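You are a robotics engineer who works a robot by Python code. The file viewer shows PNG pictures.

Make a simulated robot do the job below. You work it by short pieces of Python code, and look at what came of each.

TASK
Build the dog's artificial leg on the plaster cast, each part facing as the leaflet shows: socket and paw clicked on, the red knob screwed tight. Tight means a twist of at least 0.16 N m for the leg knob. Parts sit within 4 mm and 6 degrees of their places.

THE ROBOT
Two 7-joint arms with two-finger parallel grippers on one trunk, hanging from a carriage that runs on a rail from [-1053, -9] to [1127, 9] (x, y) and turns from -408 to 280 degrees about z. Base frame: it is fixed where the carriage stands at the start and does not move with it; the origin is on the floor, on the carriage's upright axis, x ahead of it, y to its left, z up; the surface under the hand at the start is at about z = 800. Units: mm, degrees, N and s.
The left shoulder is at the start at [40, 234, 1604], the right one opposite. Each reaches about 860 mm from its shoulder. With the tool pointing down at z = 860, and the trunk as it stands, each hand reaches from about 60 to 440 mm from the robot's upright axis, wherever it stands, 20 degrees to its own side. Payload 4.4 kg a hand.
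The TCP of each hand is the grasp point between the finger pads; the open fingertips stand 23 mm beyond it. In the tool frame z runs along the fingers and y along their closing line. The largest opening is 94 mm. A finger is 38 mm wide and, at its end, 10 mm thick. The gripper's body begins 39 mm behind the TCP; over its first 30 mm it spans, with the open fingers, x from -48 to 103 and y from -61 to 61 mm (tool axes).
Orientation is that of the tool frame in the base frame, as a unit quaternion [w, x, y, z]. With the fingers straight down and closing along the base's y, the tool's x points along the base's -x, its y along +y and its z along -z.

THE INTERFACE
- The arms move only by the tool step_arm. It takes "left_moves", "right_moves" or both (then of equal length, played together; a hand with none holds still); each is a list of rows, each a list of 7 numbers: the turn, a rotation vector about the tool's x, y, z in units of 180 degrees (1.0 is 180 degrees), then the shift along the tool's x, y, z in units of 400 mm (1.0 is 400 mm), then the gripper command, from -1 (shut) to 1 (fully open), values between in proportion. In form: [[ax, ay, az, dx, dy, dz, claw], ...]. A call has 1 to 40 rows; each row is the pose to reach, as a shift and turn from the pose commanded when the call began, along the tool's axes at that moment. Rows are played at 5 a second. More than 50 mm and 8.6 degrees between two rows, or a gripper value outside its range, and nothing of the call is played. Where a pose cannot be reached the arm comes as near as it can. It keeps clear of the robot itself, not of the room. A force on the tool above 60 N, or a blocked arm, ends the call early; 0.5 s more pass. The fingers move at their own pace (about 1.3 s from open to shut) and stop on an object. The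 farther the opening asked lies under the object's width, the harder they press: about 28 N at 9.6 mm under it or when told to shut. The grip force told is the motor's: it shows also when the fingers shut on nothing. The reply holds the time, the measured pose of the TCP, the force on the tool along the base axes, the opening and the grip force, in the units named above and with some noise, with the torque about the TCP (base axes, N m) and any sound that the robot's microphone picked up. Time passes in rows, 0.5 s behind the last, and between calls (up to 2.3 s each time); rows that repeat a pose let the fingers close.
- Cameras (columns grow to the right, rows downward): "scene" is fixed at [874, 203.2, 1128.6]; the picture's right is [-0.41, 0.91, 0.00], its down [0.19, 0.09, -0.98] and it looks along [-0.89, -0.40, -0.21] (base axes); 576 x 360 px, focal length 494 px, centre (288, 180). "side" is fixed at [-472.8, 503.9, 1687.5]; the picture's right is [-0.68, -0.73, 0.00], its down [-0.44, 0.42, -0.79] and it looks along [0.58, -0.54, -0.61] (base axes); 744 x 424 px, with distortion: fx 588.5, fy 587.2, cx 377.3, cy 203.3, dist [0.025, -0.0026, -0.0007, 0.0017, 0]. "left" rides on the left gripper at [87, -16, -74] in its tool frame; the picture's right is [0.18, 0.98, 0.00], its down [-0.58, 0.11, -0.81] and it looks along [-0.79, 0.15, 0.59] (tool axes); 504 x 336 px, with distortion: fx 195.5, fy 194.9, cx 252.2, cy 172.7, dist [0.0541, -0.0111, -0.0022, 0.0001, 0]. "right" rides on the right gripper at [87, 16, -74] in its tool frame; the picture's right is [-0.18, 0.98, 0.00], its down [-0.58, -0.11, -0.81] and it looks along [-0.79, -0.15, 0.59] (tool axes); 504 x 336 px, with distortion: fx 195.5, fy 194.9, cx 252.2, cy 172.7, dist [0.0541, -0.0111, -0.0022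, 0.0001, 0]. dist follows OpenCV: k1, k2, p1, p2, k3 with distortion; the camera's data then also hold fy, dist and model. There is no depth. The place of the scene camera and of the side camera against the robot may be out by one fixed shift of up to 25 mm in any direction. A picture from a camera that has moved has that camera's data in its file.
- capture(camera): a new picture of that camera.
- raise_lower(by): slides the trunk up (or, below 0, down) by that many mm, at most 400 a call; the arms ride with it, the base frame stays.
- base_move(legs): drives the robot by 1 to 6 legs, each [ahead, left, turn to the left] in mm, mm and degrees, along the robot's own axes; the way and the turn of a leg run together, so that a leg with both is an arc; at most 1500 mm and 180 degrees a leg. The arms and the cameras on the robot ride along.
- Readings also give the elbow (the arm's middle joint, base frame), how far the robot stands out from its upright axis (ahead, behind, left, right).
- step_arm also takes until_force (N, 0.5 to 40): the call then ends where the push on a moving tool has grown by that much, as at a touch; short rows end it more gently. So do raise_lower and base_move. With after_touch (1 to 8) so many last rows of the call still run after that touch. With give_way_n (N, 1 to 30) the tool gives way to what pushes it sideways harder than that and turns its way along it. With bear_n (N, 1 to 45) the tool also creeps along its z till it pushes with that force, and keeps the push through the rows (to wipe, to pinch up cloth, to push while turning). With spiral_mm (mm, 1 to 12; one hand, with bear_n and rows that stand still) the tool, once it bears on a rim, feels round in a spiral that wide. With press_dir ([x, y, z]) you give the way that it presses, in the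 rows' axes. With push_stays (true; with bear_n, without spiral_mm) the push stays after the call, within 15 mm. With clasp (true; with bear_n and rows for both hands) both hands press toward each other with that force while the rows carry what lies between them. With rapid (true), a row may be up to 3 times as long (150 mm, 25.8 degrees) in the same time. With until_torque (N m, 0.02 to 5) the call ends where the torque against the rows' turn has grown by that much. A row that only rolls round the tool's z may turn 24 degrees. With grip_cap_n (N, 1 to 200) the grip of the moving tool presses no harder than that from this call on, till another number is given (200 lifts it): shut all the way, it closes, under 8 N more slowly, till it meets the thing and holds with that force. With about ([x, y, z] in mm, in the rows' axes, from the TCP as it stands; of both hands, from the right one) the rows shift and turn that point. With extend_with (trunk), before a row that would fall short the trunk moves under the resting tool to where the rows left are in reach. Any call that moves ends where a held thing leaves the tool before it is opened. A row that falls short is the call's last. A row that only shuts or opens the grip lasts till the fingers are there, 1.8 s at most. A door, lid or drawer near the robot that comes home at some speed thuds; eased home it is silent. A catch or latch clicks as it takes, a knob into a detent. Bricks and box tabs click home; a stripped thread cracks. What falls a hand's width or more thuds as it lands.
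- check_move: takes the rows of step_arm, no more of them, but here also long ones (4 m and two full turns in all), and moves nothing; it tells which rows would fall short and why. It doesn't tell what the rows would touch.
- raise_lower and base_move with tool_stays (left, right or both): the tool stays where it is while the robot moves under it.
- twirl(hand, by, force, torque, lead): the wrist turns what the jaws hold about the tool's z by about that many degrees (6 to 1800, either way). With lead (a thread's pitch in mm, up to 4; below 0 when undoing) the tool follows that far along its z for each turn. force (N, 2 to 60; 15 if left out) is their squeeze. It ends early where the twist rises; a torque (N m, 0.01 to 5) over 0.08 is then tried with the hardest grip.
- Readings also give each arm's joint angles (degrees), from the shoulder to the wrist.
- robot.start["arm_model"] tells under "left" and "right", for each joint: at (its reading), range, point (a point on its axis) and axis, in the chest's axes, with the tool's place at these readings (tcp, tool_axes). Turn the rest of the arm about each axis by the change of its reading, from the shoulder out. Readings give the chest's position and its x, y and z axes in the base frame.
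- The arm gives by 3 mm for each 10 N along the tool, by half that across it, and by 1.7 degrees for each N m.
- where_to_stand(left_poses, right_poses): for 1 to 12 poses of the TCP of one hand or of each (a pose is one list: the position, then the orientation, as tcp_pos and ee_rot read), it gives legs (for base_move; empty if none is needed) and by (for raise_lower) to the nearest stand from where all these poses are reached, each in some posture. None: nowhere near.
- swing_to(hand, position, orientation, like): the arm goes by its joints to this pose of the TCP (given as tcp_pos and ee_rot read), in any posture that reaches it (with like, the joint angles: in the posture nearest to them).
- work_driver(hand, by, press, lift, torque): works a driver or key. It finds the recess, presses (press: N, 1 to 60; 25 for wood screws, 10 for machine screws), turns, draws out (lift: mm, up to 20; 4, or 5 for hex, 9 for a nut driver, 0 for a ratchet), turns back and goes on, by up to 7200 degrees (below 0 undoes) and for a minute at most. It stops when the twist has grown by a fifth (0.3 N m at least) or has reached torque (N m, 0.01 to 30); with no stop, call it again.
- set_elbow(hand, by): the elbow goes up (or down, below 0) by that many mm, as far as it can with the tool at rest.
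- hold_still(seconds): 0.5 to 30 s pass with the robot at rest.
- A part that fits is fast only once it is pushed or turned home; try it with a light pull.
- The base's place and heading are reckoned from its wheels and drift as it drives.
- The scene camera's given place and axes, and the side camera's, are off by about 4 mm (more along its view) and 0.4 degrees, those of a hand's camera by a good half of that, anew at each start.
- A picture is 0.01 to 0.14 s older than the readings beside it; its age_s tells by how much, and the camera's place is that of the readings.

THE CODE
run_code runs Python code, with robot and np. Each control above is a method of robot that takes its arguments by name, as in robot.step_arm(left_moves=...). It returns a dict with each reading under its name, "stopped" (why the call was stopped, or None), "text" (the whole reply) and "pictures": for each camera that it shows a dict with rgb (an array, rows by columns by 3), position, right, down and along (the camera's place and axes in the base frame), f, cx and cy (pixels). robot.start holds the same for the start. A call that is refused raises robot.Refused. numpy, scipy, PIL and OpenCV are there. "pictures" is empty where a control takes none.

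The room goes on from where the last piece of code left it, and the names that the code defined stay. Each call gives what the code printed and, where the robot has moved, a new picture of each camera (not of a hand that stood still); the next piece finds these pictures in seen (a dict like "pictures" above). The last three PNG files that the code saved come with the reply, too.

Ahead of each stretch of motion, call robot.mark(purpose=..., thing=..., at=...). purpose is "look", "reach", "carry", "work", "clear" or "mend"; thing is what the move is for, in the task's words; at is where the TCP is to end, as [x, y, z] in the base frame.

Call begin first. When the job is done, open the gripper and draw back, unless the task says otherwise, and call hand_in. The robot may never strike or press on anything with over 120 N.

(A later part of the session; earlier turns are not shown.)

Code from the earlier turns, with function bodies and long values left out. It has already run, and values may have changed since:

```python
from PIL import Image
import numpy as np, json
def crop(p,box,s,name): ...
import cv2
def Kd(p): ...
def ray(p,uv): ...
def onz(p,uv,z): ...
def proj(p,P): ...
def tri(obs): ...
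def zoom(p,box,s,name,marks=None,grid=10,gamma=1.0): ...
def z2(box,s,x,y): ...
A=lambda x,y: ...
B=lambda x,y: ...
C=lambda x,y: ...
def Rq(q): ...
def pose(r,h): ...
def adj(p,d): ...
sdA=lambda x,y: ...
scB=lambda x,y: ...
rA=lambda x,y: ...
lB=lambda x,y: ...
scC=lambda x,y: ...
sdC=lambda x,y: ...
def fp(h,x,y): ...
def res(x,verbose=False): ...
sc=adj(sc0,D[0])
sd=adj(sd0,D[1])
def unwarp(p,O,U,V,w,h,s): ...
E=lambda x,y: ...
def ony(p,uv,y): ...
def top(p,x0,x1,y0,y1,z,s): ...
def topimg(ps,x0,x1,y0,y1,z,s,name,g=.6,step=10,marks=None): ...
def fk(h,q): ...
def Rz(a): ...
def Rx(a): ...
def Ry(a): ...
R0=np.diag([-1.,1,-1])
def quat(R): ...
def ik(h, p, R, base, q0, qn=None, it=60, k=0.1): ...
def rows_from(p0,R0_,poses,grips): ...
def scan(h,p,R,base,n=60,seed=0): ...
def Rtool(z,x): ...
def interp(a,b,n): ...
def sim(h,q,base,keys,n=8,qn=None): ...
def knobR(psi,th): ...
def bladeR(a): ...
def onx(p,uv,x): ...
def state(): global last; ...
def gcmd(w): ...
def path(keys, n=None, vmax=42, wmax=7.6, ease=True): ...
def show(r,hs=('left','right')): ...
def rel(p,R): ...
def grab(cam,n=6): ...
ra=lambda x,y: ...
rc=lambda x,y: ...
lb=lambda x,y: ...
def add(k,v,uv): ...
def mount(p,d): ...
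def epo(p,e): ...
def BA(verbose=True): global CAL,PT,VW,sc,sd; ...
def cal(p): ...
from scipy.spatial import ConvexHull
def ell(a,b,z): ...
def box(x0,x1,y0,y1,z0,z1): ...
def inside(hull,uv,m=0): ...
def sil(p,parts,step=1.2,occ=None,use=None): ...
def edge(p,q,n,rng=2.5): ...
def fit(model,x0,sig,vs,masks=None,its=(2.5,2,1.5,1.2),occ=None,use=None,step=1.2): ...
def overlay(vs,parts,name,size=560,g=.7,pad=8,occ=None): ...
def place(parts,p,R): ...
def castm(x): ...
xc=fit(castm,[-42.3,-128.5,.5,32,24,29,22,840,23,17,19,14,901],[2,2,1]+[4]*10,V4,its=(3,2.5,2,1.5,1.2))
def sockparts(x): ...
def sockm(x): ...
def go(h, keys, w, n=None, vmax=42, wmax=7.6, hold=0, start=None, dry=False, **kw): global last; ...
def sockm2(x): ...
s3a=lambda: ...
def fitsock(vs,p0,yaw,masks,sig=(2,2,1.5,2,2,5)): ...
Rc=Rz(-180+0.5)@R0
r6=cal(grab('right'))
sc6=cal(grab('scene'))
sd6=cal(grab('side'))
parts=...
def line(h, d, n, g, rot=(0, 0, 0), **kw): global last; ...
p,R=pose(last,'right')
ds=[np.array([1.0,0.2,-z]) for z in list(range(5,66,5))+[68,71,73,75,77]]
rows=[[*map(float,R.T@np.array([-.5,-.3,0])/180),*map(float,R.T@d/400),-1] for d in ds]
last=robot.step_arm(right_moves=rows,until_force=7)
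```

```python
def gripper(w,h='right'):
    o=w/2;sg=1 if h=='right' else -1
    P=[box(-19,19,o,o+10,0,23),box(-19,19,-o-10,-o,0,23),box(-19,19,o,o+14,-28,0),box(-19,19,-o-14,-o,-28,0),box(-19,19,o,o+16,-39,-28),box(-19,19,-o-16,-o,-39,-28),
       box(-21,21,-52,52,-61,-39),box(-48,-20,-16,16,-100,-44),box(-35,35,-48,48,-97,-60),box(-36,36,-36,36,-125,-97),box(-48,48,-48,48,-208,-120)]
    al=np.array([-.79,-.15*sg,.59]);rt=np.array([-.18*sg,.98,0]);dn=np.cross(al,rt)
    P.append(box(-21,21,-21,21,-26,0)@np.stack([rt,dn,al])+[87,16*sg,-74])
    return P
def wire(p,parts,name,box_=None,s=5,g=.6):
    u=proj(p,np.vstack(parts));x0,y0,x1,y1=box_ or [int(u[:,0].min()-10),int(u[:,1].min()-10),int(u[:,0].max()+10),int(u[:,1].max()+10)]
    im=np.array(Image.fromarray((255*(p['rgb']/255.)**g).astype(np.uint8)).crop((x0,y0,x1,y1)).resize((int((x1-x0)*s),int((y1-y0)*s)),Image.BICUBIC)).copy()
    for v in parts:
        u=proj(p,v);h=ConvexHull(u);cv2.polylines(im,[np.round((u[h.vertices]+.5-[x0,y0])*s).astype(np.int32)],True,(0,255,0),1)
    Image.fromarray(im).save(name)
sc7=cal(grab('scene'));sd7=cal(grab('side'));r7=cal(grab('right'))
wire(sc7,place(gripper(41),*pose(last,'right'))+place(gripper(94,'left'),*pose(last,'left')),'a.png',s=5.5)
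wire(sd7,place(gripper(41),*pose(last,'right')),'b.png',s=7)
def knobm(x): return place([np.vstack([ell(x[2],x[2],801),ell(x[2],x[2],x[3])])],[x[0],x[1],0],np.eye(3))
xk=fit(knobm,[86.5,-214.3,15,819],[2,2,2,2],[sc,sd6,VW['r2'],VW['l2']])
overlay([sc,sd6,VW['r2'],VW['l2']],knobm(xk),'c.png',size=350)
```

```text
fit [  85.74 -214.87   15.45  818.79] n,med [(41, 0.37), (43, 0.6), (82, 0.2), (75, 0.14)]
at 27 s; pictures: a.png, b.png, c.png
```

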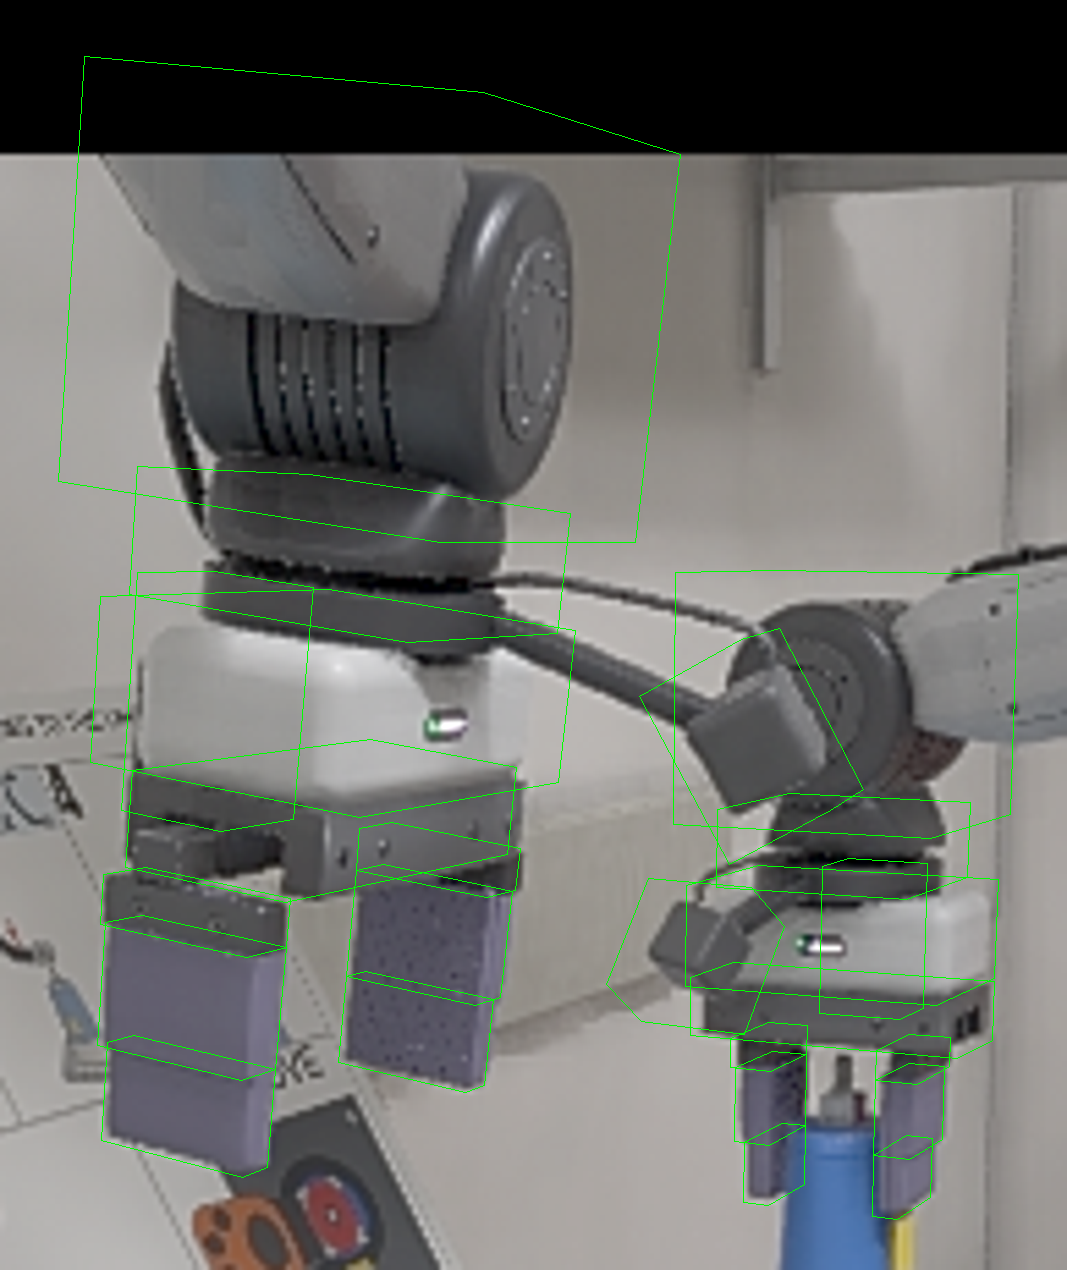

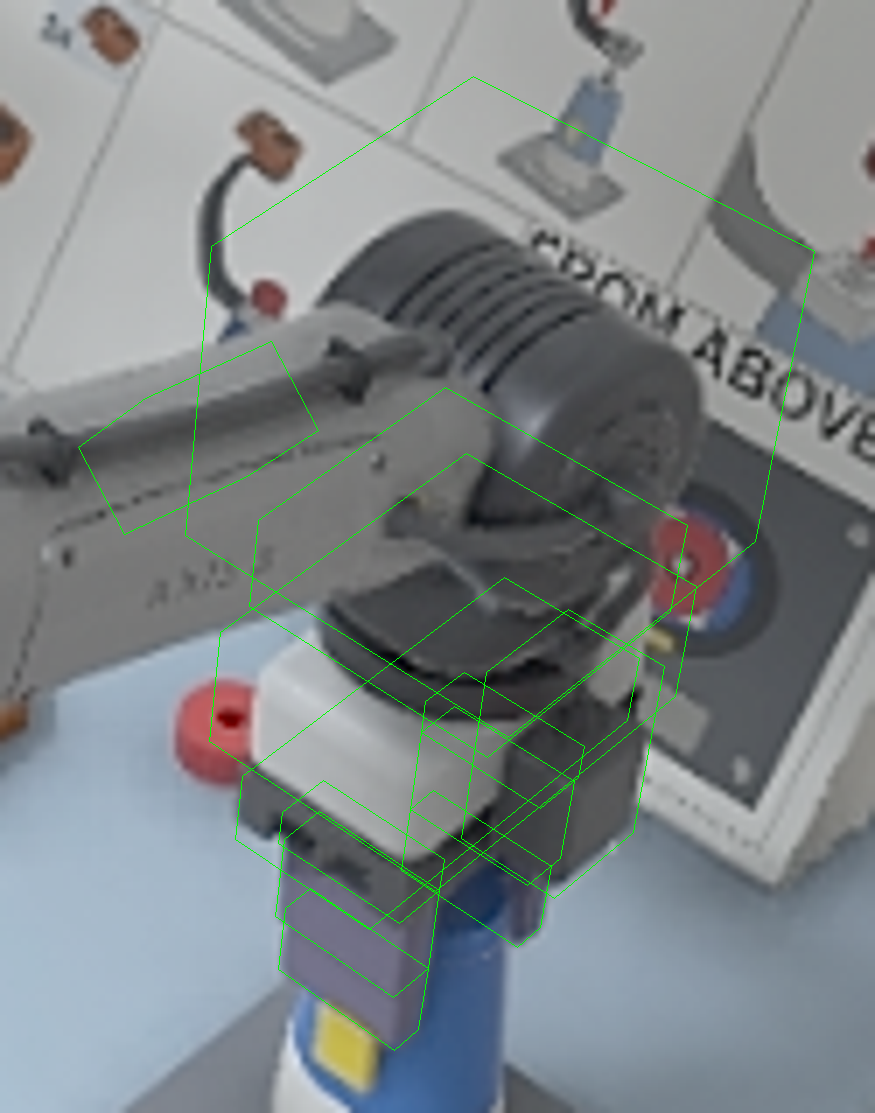

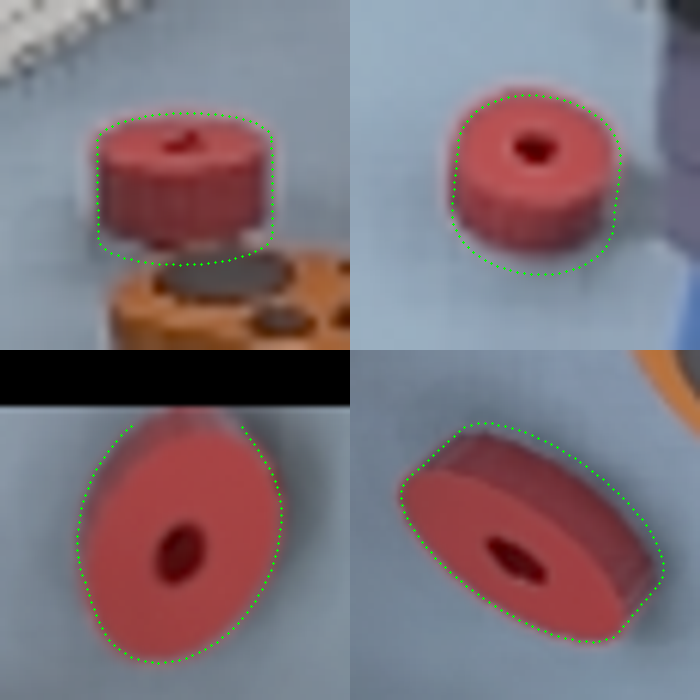

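```python
def knobm(x): return place([np.vstack([ell(x[2],x[2],x[4]),ell(x[2],x[2],x[3])])],[x[0],x[1],0],np.eye(3))
xk=fit(knobm,[86.3,-214.3,15,819.5,805],[2,2,2,2,2],[sc,sd6,VW['r2'],VW['l2']],its=(1.5,1.2,1))
overlay([sc,sd6,VW['r2'],VW['l2']],knobm(xk),'c.png',size=350)
# blade centre line in its own frame: u out from hub axis, v up from hub top
BL=np.array([(15,-10.5),(35,-11),(48,-9),(58,-3),(66,6),(73,18),(79,31),(83,43),(84,54),(83,66),(79,80),(73,94),(66,105.5),(31,105.5)],float)
def blade_pts():
    P=[]
    for a,b in zip(BL[:-1],BL[1:]):
        d=(b-a)/np.linalg.norm(b-a);nn=np.array([-d[1],d[0]])
        for t in np.linspace(0,1,int(np.linalg.norm(b-a)/3)+2):
            for o in(-3,3):
                for y in np.linspace(-15,15,7): q=a+(b-a)*t+nn*o;P.append((q[0],y,q[1]))
    for x in(-15,0,15):
        for y in(-15,0,15):
            for z in(-14,0): P.append((x,y,z))
    P+=list(box(41.5,52.5,-5.5,5.5,108,119.5));return np.array(P)
BP=blade_pts()
def clear(P,p,R,w,h='right',skip=()):
    Q=(P-p)@R;best=(1e9,None)
    for k,v in enumerate(gripper(w,h)):
        if k in skip: continue
        c=v.mean(0);E=np.stack([v[4]-v[0],v[2]-v[0],v[1]-v[0]]);L=np.linalg.norm(E,axis=1);q=np.abs((Q-c)@(E/L[:,None]).T)-L/2
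        d=(np.linalg.norm(np.maximum(q,0),axis=1)+np.minimum(q.max(1),0)).min()
        if d<best[0]: best=(round(float(d),1),k)
    return best
def knobtcp(th,hc=3.,fw=5.):
    s,c=np.sin(np.radians(th)),np.cos(np.radians(th));return np.array([-fw-(23*s-19*c),0,hc+23*c+19*s])
for th in(30,35,40,45):
    for lift in(0,18):
        print(th,lift,[clear(BP,Rz(ps)@knobtcp(th,4)+[0,0,lift],knobR(ps,th),42,skip=(0,1)) for ps in(0,30,45,60,75,90,105)])
```

```text
fit [  86.31 -214.54   15.62  819.19  805.33] n,med [(41, 0.28), (41, 0.09), (82, 0.06), (97, 0.06)]
30 0 [(13.4, 7), (8.6, 7), (8.1, 7), (2.3, 8), (-3.0, 8), (-10.4, 8), (-16.6, 8)]
30 18 [(12.5, 7), (7.9, 7), (8.1, 7), (6.8, 6), (-1.0, 6), (-8.4, 6), (-8.8, 6)]
35 0 [(20.2, 7), (14.2, 7), (12.8, 7), (10.9, 8), (2.0, 8), (-3.4, 8), (-10.7, 8)]
35 18 [(20.7, 7), (14.9, 7), (13.6, 7), (12.3, 6), (5.0, 6), (-2.0, 6), (-8.0, 6)]
40 0 [(22.9, 2), (20.7, 7), (17.9, 7), (16.1, 7), (10.5, 8), (2.0, 8), (-6.1, 8)]
40 18 [(28.8, 7), (21.8, 7), (19.1, 7), (17.4, 7), (10.6, 6), (4.1, 6), (-5.7, 6)]
45 0 [(22.0, 2), (25.5, 3), (23.5, 7), (20.1, 7), (17.3, 7), (10.6, 8), (-0.5, 8)]
45 18 [(36.9, 7), (28.6, 7), (24.6, 7), (21.4, 7), (16.4, 6), (9.9, 6), (-0.3, 6)]
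at 27 s; pictures: c.png
```

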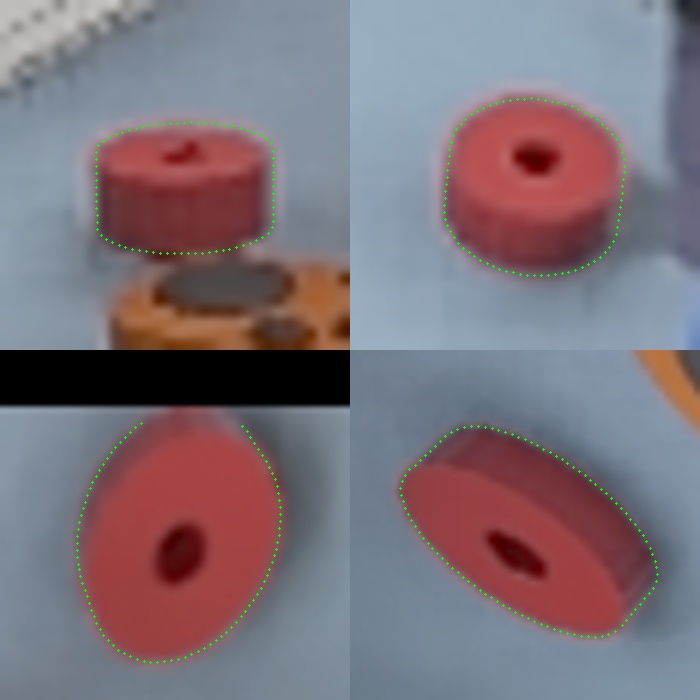

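```python
TH_K=40
KN=np.array([86.3,-214.5,801.])
pk=KN+Rz(-90)@knobtcp(TH_K,4.5,5);Rk=knobR(-90,TH_K);print(pk)
robot.mark(purpose='clear',thing='socket',at=[-40.7,-130.5,930])
p,R=pose(last,'right')
last=robot.step_arm(right_moves=[[0,0,0,0,0,3/400,-1],[0,0,0,0,0,3/400,gcmd(60)]]);show(last,('right',))
p,R=pose(last,'right')
K=[(p+[6,0,32],R),((35,-140,955),knobR(-155,8)),((80,-180,920),knobR(-108,30)),(pk+[0,6,42],Rk)]
g=go('right',K,60,vmax=32,dry=True)
SOCKP=np.array([[x,y,z] for x in(-65,-43,-20) for y in(-148,-129,-110) for z in(870,909)]+[[-43,-129,937]],float)
print([clear(SOCKP[-1:],*a,60) for a in g])
robot.mark(purpose='reach',thing='red knob',at=list(map(float,pk)))
go('right',K,lambda t:60 if t<.5 else 52,vmax=32)
```

```text
[  86.3  -209.27  835.33]
t 27.8 stopped: None
right [ -41.7 -131.2  905.6] z [ 0.   -0.01 -1.  ] x [ 1.    0.01 -0.  ] F [-0.2, 0.2, -0.3] T [-0.01, 0.0, 0.01] w 59.7 0.0 
   q [-13.8, 5.9, -30.9, 91.3, -2.0, -76.1, 83.4] elb [-13.0, 177.2, 1172.7]
  > right joints allow a turn about the tool's z of: [60.0, -350.0]
15 every row is in reach
[(23.7, 6), (27.3, 1), (23.0, 1), (32.7, 1), (44.0, 1), (48.0, 1), (53.8, 1), (61.8, 1), (68.7, 3), (76.9, 3), (82.3, 6), (82.7, 6), (82.6, 6), (82.2, 6), (81.3, 8)]
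t 31.2 stopped: None
right [  85.6 -202.5  875.6] z [-0.   -0.65 -0.76] x [ 0.01  0.76 -0.65] F [0.6, -0.4, -0.2] T [-0.04, 0.01, 0.01] w 52.0 0.1 
   q [-1.1, 10.7, -71.9, 74.4, -35.8, -34.9, 59.8] elb [-65.4, 136.1, 1170.6]
  > right joints allow a turn about the tool's z of: [130.0, -290.0]
at 31 s; pictures: scene, right, side
```

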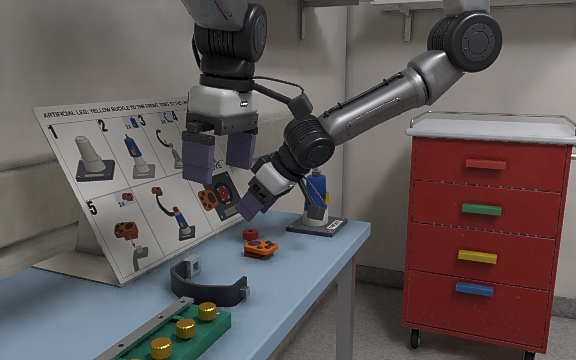

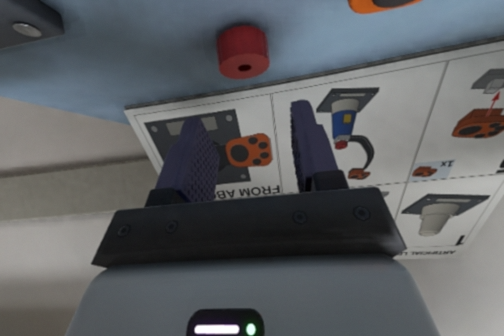

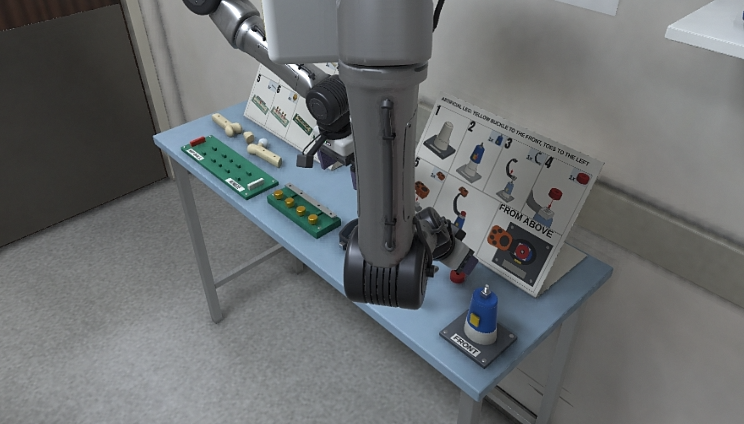

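```python
r8=cal(grab('right'));sc8=cal(grab('scene'));sd8=cal(grab('side'))
def knobm3(x): return [np.vstack([ell(xk[2],xk[2],xk[4]),ell(xk[2],xk[2],xk[3])])+x]
x=fit(knobm3,[86.3,-214.5,0],[2,2,1],[r8]);x=fit(knobm3,[86.3,-214.5,0],[2,2,1],[sc8,sd8])
overlay([sc8,sd8,r8],knobm3(x),'a.png',size=400)
xS,parts=fitsock([sc8,sd8],[-42.7,-129.3,840],0.5,[lambda q:q[1]<205,None],sig=(2,2,1,.5,.5,3))
overlay([sc8,sd8],parts,'b.png',size=500)
zoom(r8,(130,60,400,200),5,'c.png',gamma=.5)
```

```text
fit [  87.46 -215.51    0.22] n,med [(146, 0.11)]
fit [  86.8  -214.76   -0.72] n,med [(41, 0.34), (39, 0.18)]
fit [ -42.12 -129.62  840.66    0.04   -0.44    1.35] n,med [(101, 0.27), (164, 0.27)]
at 31 s; pictures: a.png, b.png, c.png
```

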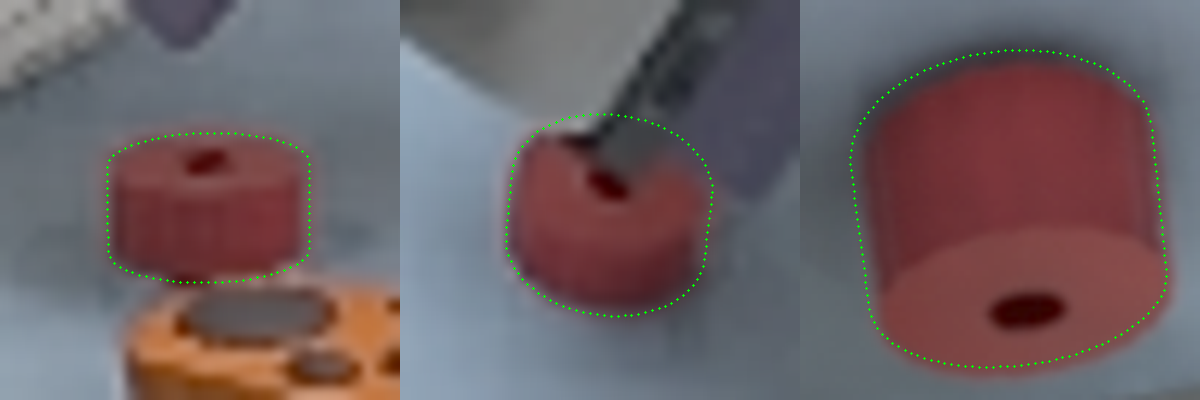

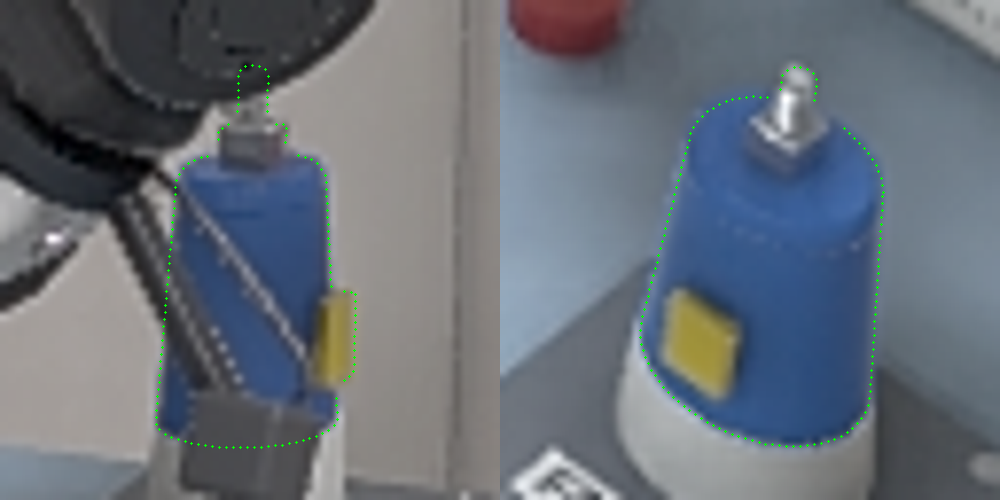

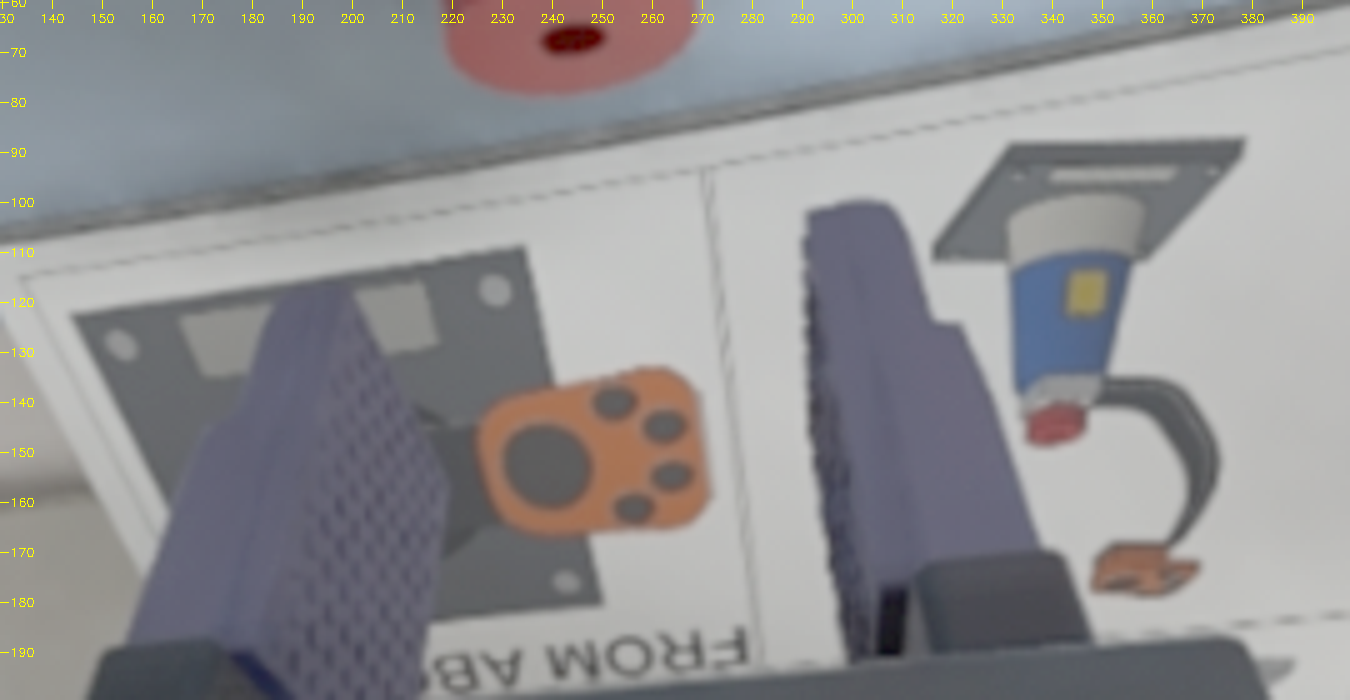

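```python
KN=np.array([87,-214.8,801.])
pk=KN+Rz(-90)@knobtcp(TH_K,3.8,3);print(pk)
robot.mark(purpose='reach',thing='red knob',at=list(map(float,pk)))
go('right',[(pk,Rk)],50,vmax=11)
r9=cal(grab('right'));sc9=cal(grab('scene'));sd9=cal(grab('side'))
wire(r9,knobm3([87,-214.8,0])+place(gripper(50)[:2],*pose(last,'right')),'a.png',s=5)
wire(sc9,knobm3([87,-214.8,0])+place(gripper(50)[:2],*pose(last,'right')),'b.png',s=12)
```

```text
[  87.   -211.57  834.63]
t 32.7 stopped: None
right [  88.  -210.1  834.9] z [-0.   -0.64 -0.77] x [ 0.    0.77 -0.64] F [0.4, -0.5, 0.7] T [-0.04, 0.0, 0.02] w 49.8 0.1 
   q [0.0, 5.2, -70.5, 60.8, -43.7, -28.2, 67.4] elb [-41.7, 109.4, 1165.9]
  > right joints allow a turn about the tool's z of: [120.0, -290.0]
at 33 s; pictures: scene, right, side, a.png, b.png
```

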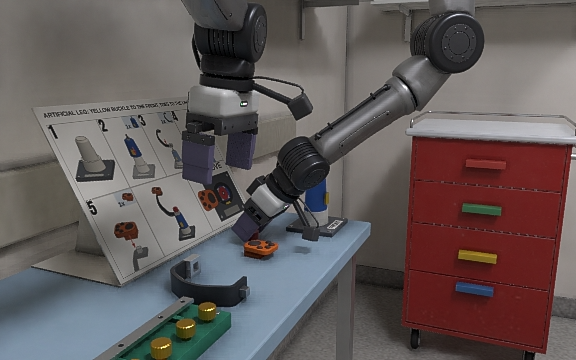

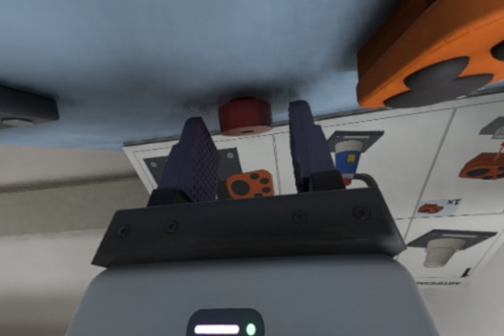

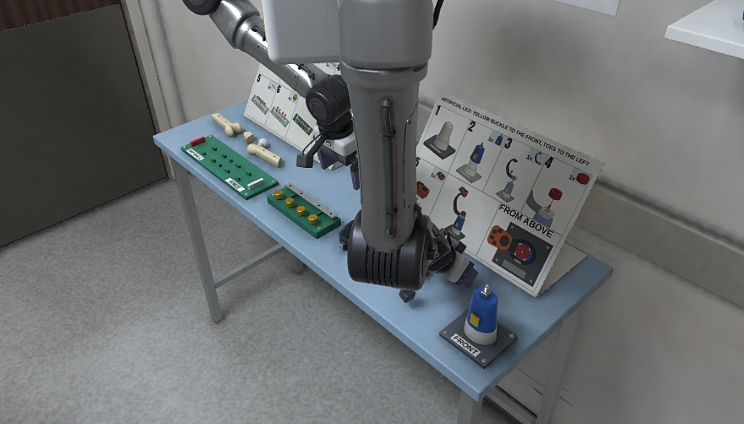

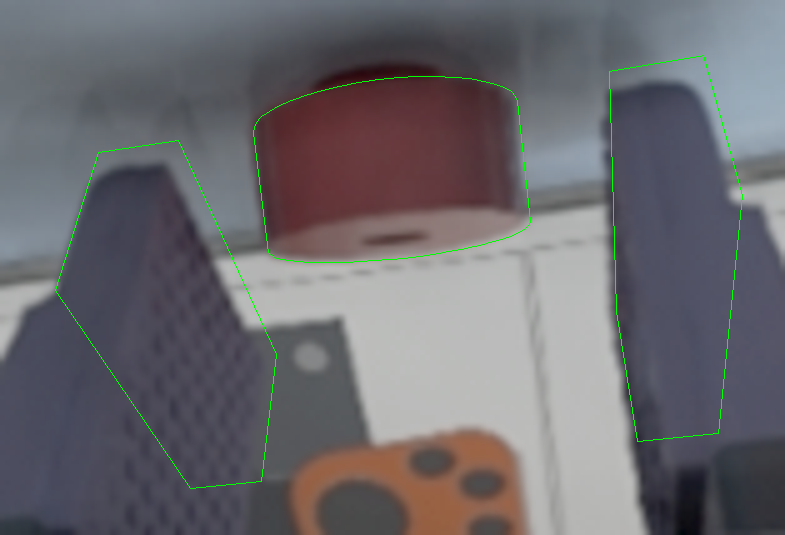

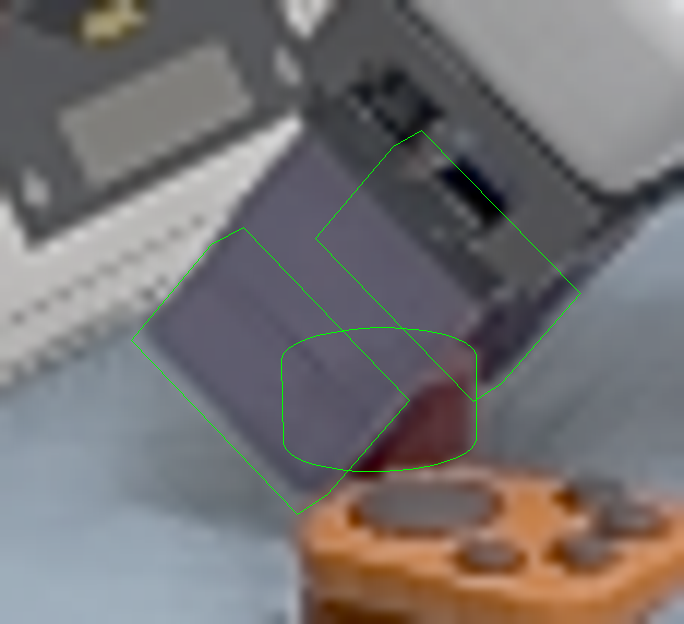

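```python
p,R=pose(last,'right');d=R.T@np.array([-.5,-2,-2.])/400
robot.mark(purpose='reach',thing='red knob',at=[87.5,-212,833])
last=robot.step_arm(right_moves=[[0,0,0,*d,gcmd(42)],[0,0,0,*d,-1]]);show(last,('right',))
r10=cal(grab('right'));sc10=cal(grab('scene'))
def knobparts(): return [np.vstack([ell(15.3,15.3,4.3),ell(15.3,15.3,18.2)]),np.vstack([ell(8,8,0),ell(8,8,4.3)])]
wire(r10,place(knobparts(),KN,np.eye(3)),'a.png',s=9,g=.5)
```

```text
t 33.8 stopped: None
right [  86.9 -213.2  833.7] z [-0.   -0.64 -0.77] x [-0.    0.77 -0.64] F [0.1, 0.5, 0.7] T [0.01, -0.01, -0.02] w 30.1 28.1 
   q [0.3, 4.8, -70.5, 59.9, -43.7, -27.7, 67.3] elb [-40.8, 106.5, 1169.3]
  > right joints allow a turn about the tool's z of: [120.0, -290.0]
at 34 s; pictures: scene, right, side, a.png
```

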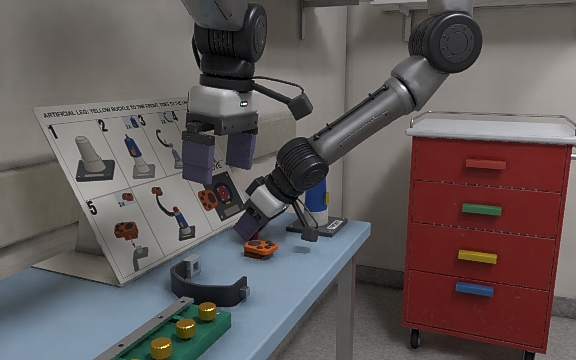

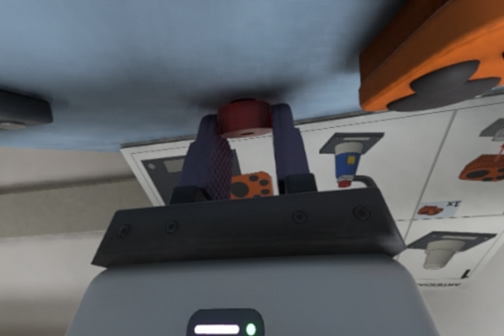

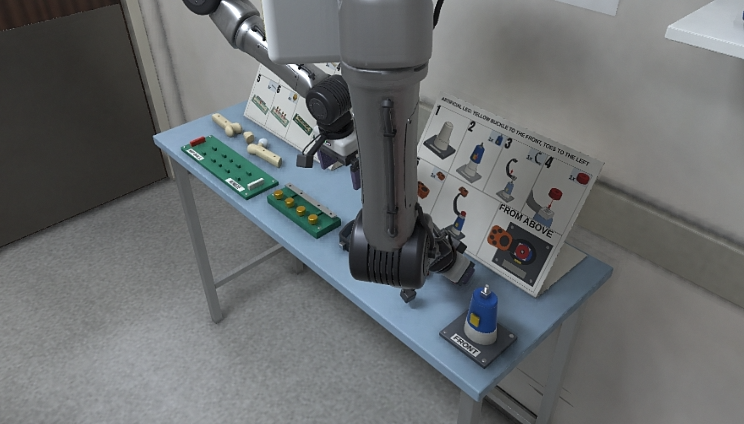

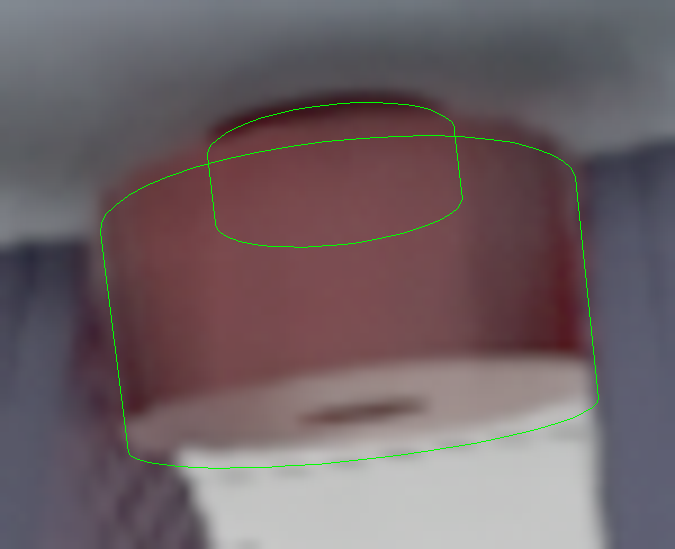

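```python
p,R=pose(last,'right');KH=R.T@(np.array([0,-1.6,-33.4]));KAX=R.T@np.array([0,0,1.]);print(KH,KAX)
l4=cal(grab('left'))
topimg([l4,VW['r1'],VW['right']],250,385,-240,-80,831,4,'a.png')
zoom(l4,(175,0,285,100),10,'b.png',gamma=.6)
```

```text
[20.17  0.12 26.67] [-0.64 -0.   -0.77]
at 34 s; pictures: a.png, b.png
```

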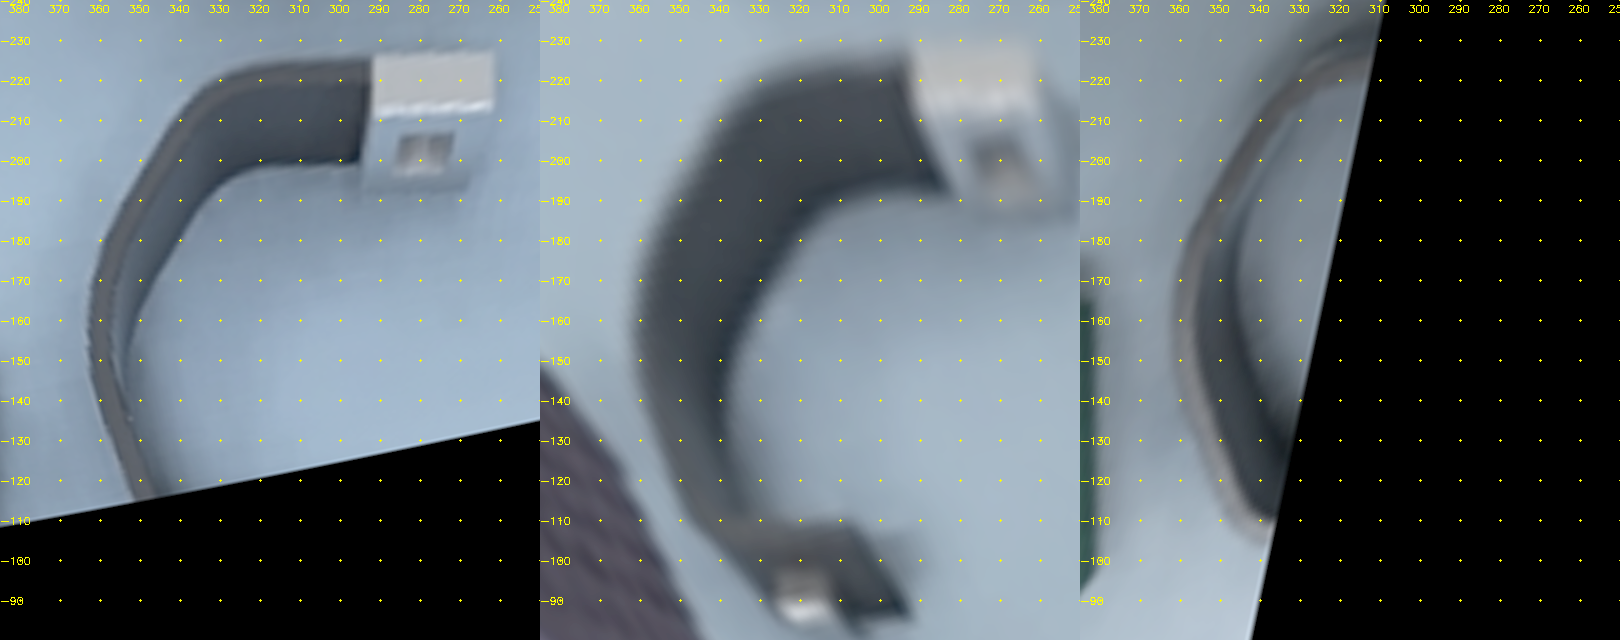

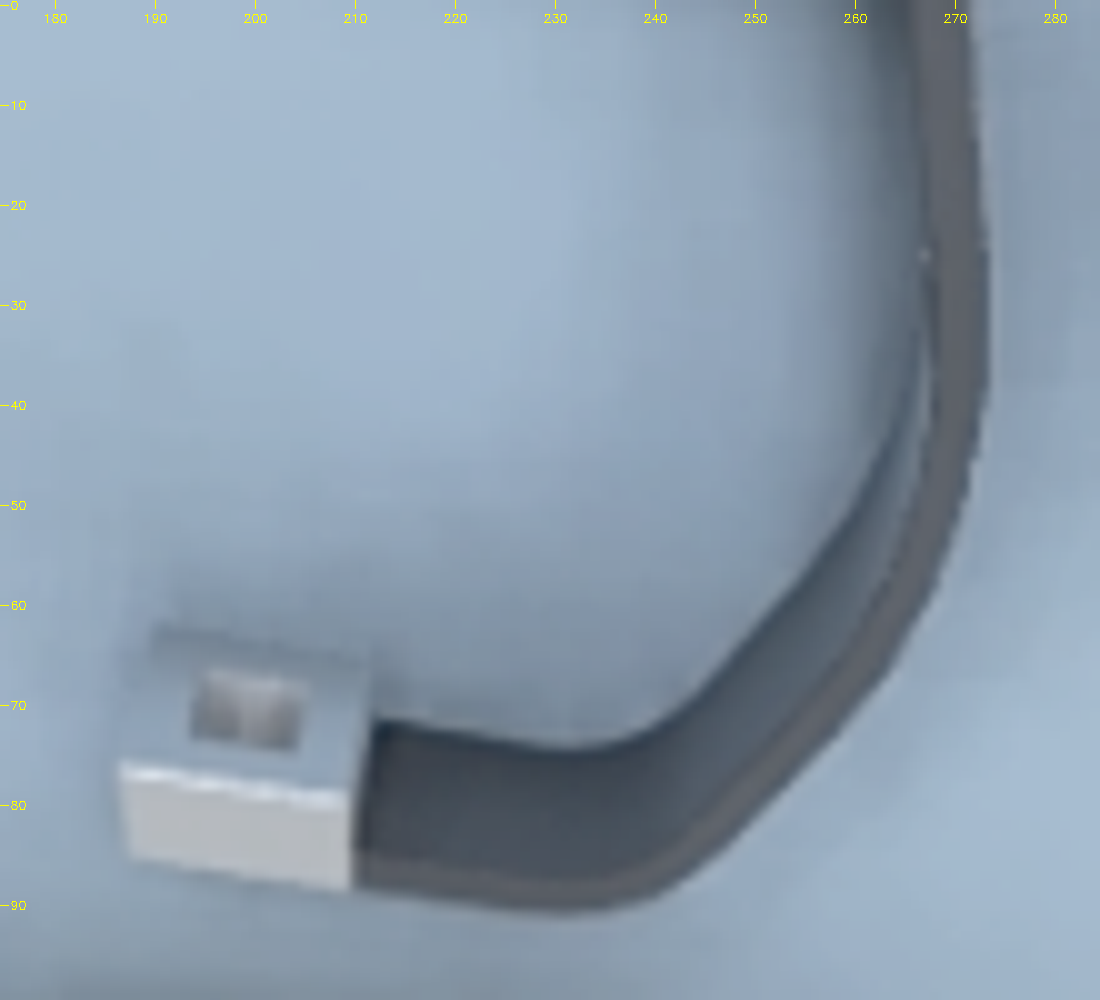

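```python
print('green block',onz(l4,(298.5,37),801),onz(l4,(300.5,45),820))
# blade frame: origin at centre of hub's underside, x out, z up
CL=np.array([(15,3.5),(30,3.5),(44,4.2),(54,7.5),(63,14.5),(71.5,27),(79,41),(83.5,53),(85.3,65),(85,77),(81.5,90),(76,103),(69,118)],float)
def bladeparts(x=None):
    hw,ht,bw,tz,tx0,px,pw,pz=(15,14,14.5,121.5,33,49,5.6,132.5) if x is None else x[:8]
    C_=CL.copy()
    T_=np.gradient(C_,axis=0);T_/=np.linalg.norm(T_,axis=1)[:,None];N_=np.stack([-T_[:,1],T_[:,0]],1)
    if x is not None and len(x)>8: C_=C_+N_*np.array(x[8:])[:,None]
    P=[box(-hw,hw,-hw,hw,0,ht)]
    for i in range(len(C_)-1):
        P.append(np.array([[q[0],y,q[1]] for j in(i,i+1) for q in(C_[j]+3*N_[j],C_[j]-3*N_[j]) for y in(-bw,bw)]))
    P.append(box(tx0,70,-bw,bw,tz-6,tz));P.append(box(px-pw,px+pw,-pw,pw,tz,pz))
    return P
def RB(yaw): return Rz(yaw)@Rx(-90)
bm=lambda x:place(bladeparts(x[4:]),x[:3],RB(x[3]))
VB=[sc,sd,l4,VW['r1']]
xb=fit(bm,[276.5,-227,816,2,15,14,14.5,121.5,33,49,5.6,132.5]+[0]*13,[1.5,1.5,.7,1.5]+[.7,.7,.7,2,2,2,.7,2]+[1.5]*13,VB,masks=[lambda q:q[1]<294 or q[0]>218,None,None,None],its=(2,1.5,1.2))
overlay(VB,bm(xb),'a.png',size=600)
```

```text
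green block [ 397.74 -153.93  801.  ] [ 398.11 -152.67  820.  ]
fit [ 276.74 -227.18  815.43    1.85   14.97   14.66   14.54  121.86   33.81   50.05    5.99  131.7    -0.28   -0.49   -0.66   -0.61    0.46    0.75
   -0.45   -0.46   -0.54   -0.56    1.27   -1.22   -1.13] n,med [(124, 0.1), (102, 0.23), (154, 0.09), (108, 0.26)]
at 34 s; pictures: a.png
```

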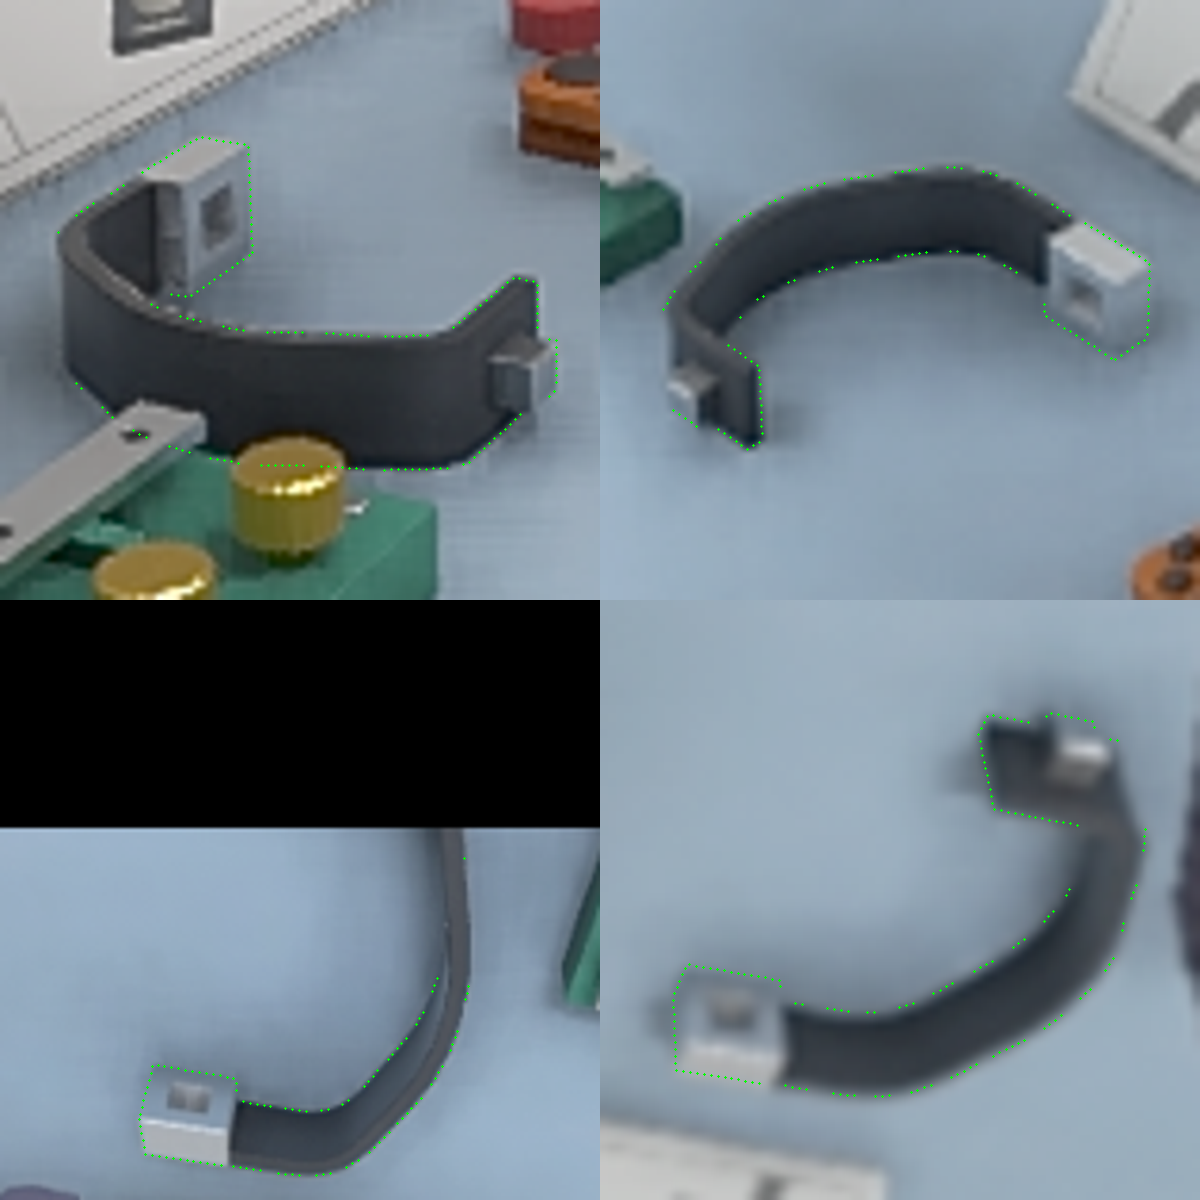

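```python
BS=xb[4:].copy();BO=xb[:3].copy();BR=RB(xb[3])
A_=30
Rg=Rz(xb[3])@bladeR(A_);pg=BO+BR@np.array([83,-17.0,70.7]);print(pg)
gp,gR=BR.T@(pg-BO),BR.T@Rg   # grasp in blade frame
AX=np.array([-42.4,-129.6,909.5])
def toolfor(o,Rb): return np.array(o)+Rb@gp,Rb@gR
pre=pg-Rg[:,2]*55
pf,Rf=toolfor(AX,Rz(1));print(pf,Rf[:,2])
KL=[(pre,Rg),(pg,Rg),(pg+[-5,0,60],Rg),((250,-150,990),Rx(40)@Rg),((110,-148,1035),Rx(82)@Rg),(pf+[0,0,36],Rf),(pf,Rf)]
p,R=pose(last,'left')
print(robot.check_move(left_moves=rows_from(p,R,KL,[0]*len(KL)))['text'])
base=(178.1,-127.85,1544)
for o in sim('left',last['left_joint angles'],base,[('k',*k) for k in KL],n=5): print(*o)
def knobtool(o,psi,th=TH_K):
    R=knobR(psi,th);return np.array(o,float)-R@KH,R
p,R=pose(last,'right')
KR=[(p+[-2,3,60],R),((45,-195,985),knobR(-70,40)),((-50,-192,1012),knobR(-32,40)),((-130,-192,1000),knobR(0,40))]
KR2=KR+[knobtool(AX+[-30,-10,40],40),knobtool(AX+[0,0,30],70),knobtool(AX+[0,0,20],0),knobtool(AX+[0,0,20],-75),knobtool(AX+[0,0,20],0),knobtool(AX+[0,0,20],75)]
print(robot.check_move(right_moves=rows_from(p,R,KR2,[-1]*len(KR2)))['text'])
for o in sim('right',last['right_joint angles'],base,[('k',*k) for k in KR2],n=5): print(*o)
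```

```text
[ 357.41 -153.84  832.43]
[  40.88 -145.15  980.2 ] [-0.02  0.87 -0.5 ]
left hand would fall short: row 6, 7 (row 6: the arm would meet the other arm; short by 9.0 mm and 1.0 degrees; the last pose is in reach with the trunk moved by -50.0 mm; with extend_with the robot looks for a place from which the rows are in reach)
k [-50.   9. -22.  90. -63. -42. 109.] [ 541.    5. 1284.] 0.0 10
k [-43.   9. -21.  79. -64. -38. 113.] [ 518.  -22. 1252.] 0.0 17
k [-50.  11. -21.  95. -56. -44. 103.] [ 549.   -6. 1283.] 0.0 16
k [-40.  15. -25. 120.   4. -83.  68.] [ 537.  -62. 1246.] 0.0 16
k [ -18.   -1.  -19.  104.   39. -115.   68.] [ 380. -100. 1178.] 0.5 0
k [  -9.   -7.  -19.   88.   43. -113.   65.] [ 313. -117. 1174.] 0.0 0
k [  -7.   -7.  -19.   80.   42. -108.   61.] [ 307. -128. 1173.] 0.0 3
every row is in reach
k [  0.  12. -74.  79. -32. -39.  57.] [ -77.  133. 1171.] 0.0 30
k [ 15.  28. -86. 103.  -6. -42.  37.] [-202.  131. 1209.] 0.0 39
k [  58.   32. -126.  102.   38.  -13.    4.] [-337.    6. 1353.] 0.0 21
k [  75.   19. -147.   86.   -6.   24.   40.] [-323.  -93. 1424.] 64.0 0
k [  70.   12. -147.   86.  -48.   37.   52.] [-286. -118. 1392.] 18.3 0
k [  67.    2. -147.   84.  -64.   50.   49.] [-236. -153. 1373.] 1.0 0
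k [  62.   23. -141.   93.  -52.   13.   77.] [-315.  -46. 1355.] 0.0 2
k [  48.   30. -134.  105.  -31.  -47.   98.] [-308.   34. 1302.] 0.0 4
k [  61.   24. -139.   93.  -56.   14.   80.] [-317.  -40. 1353.] 0.0 4
k [  64.    3. -144.   81.  -70.   55.   47.] [-232. -145. 1357.] 0.0 3
at 34 s; pictures: scene, side
```

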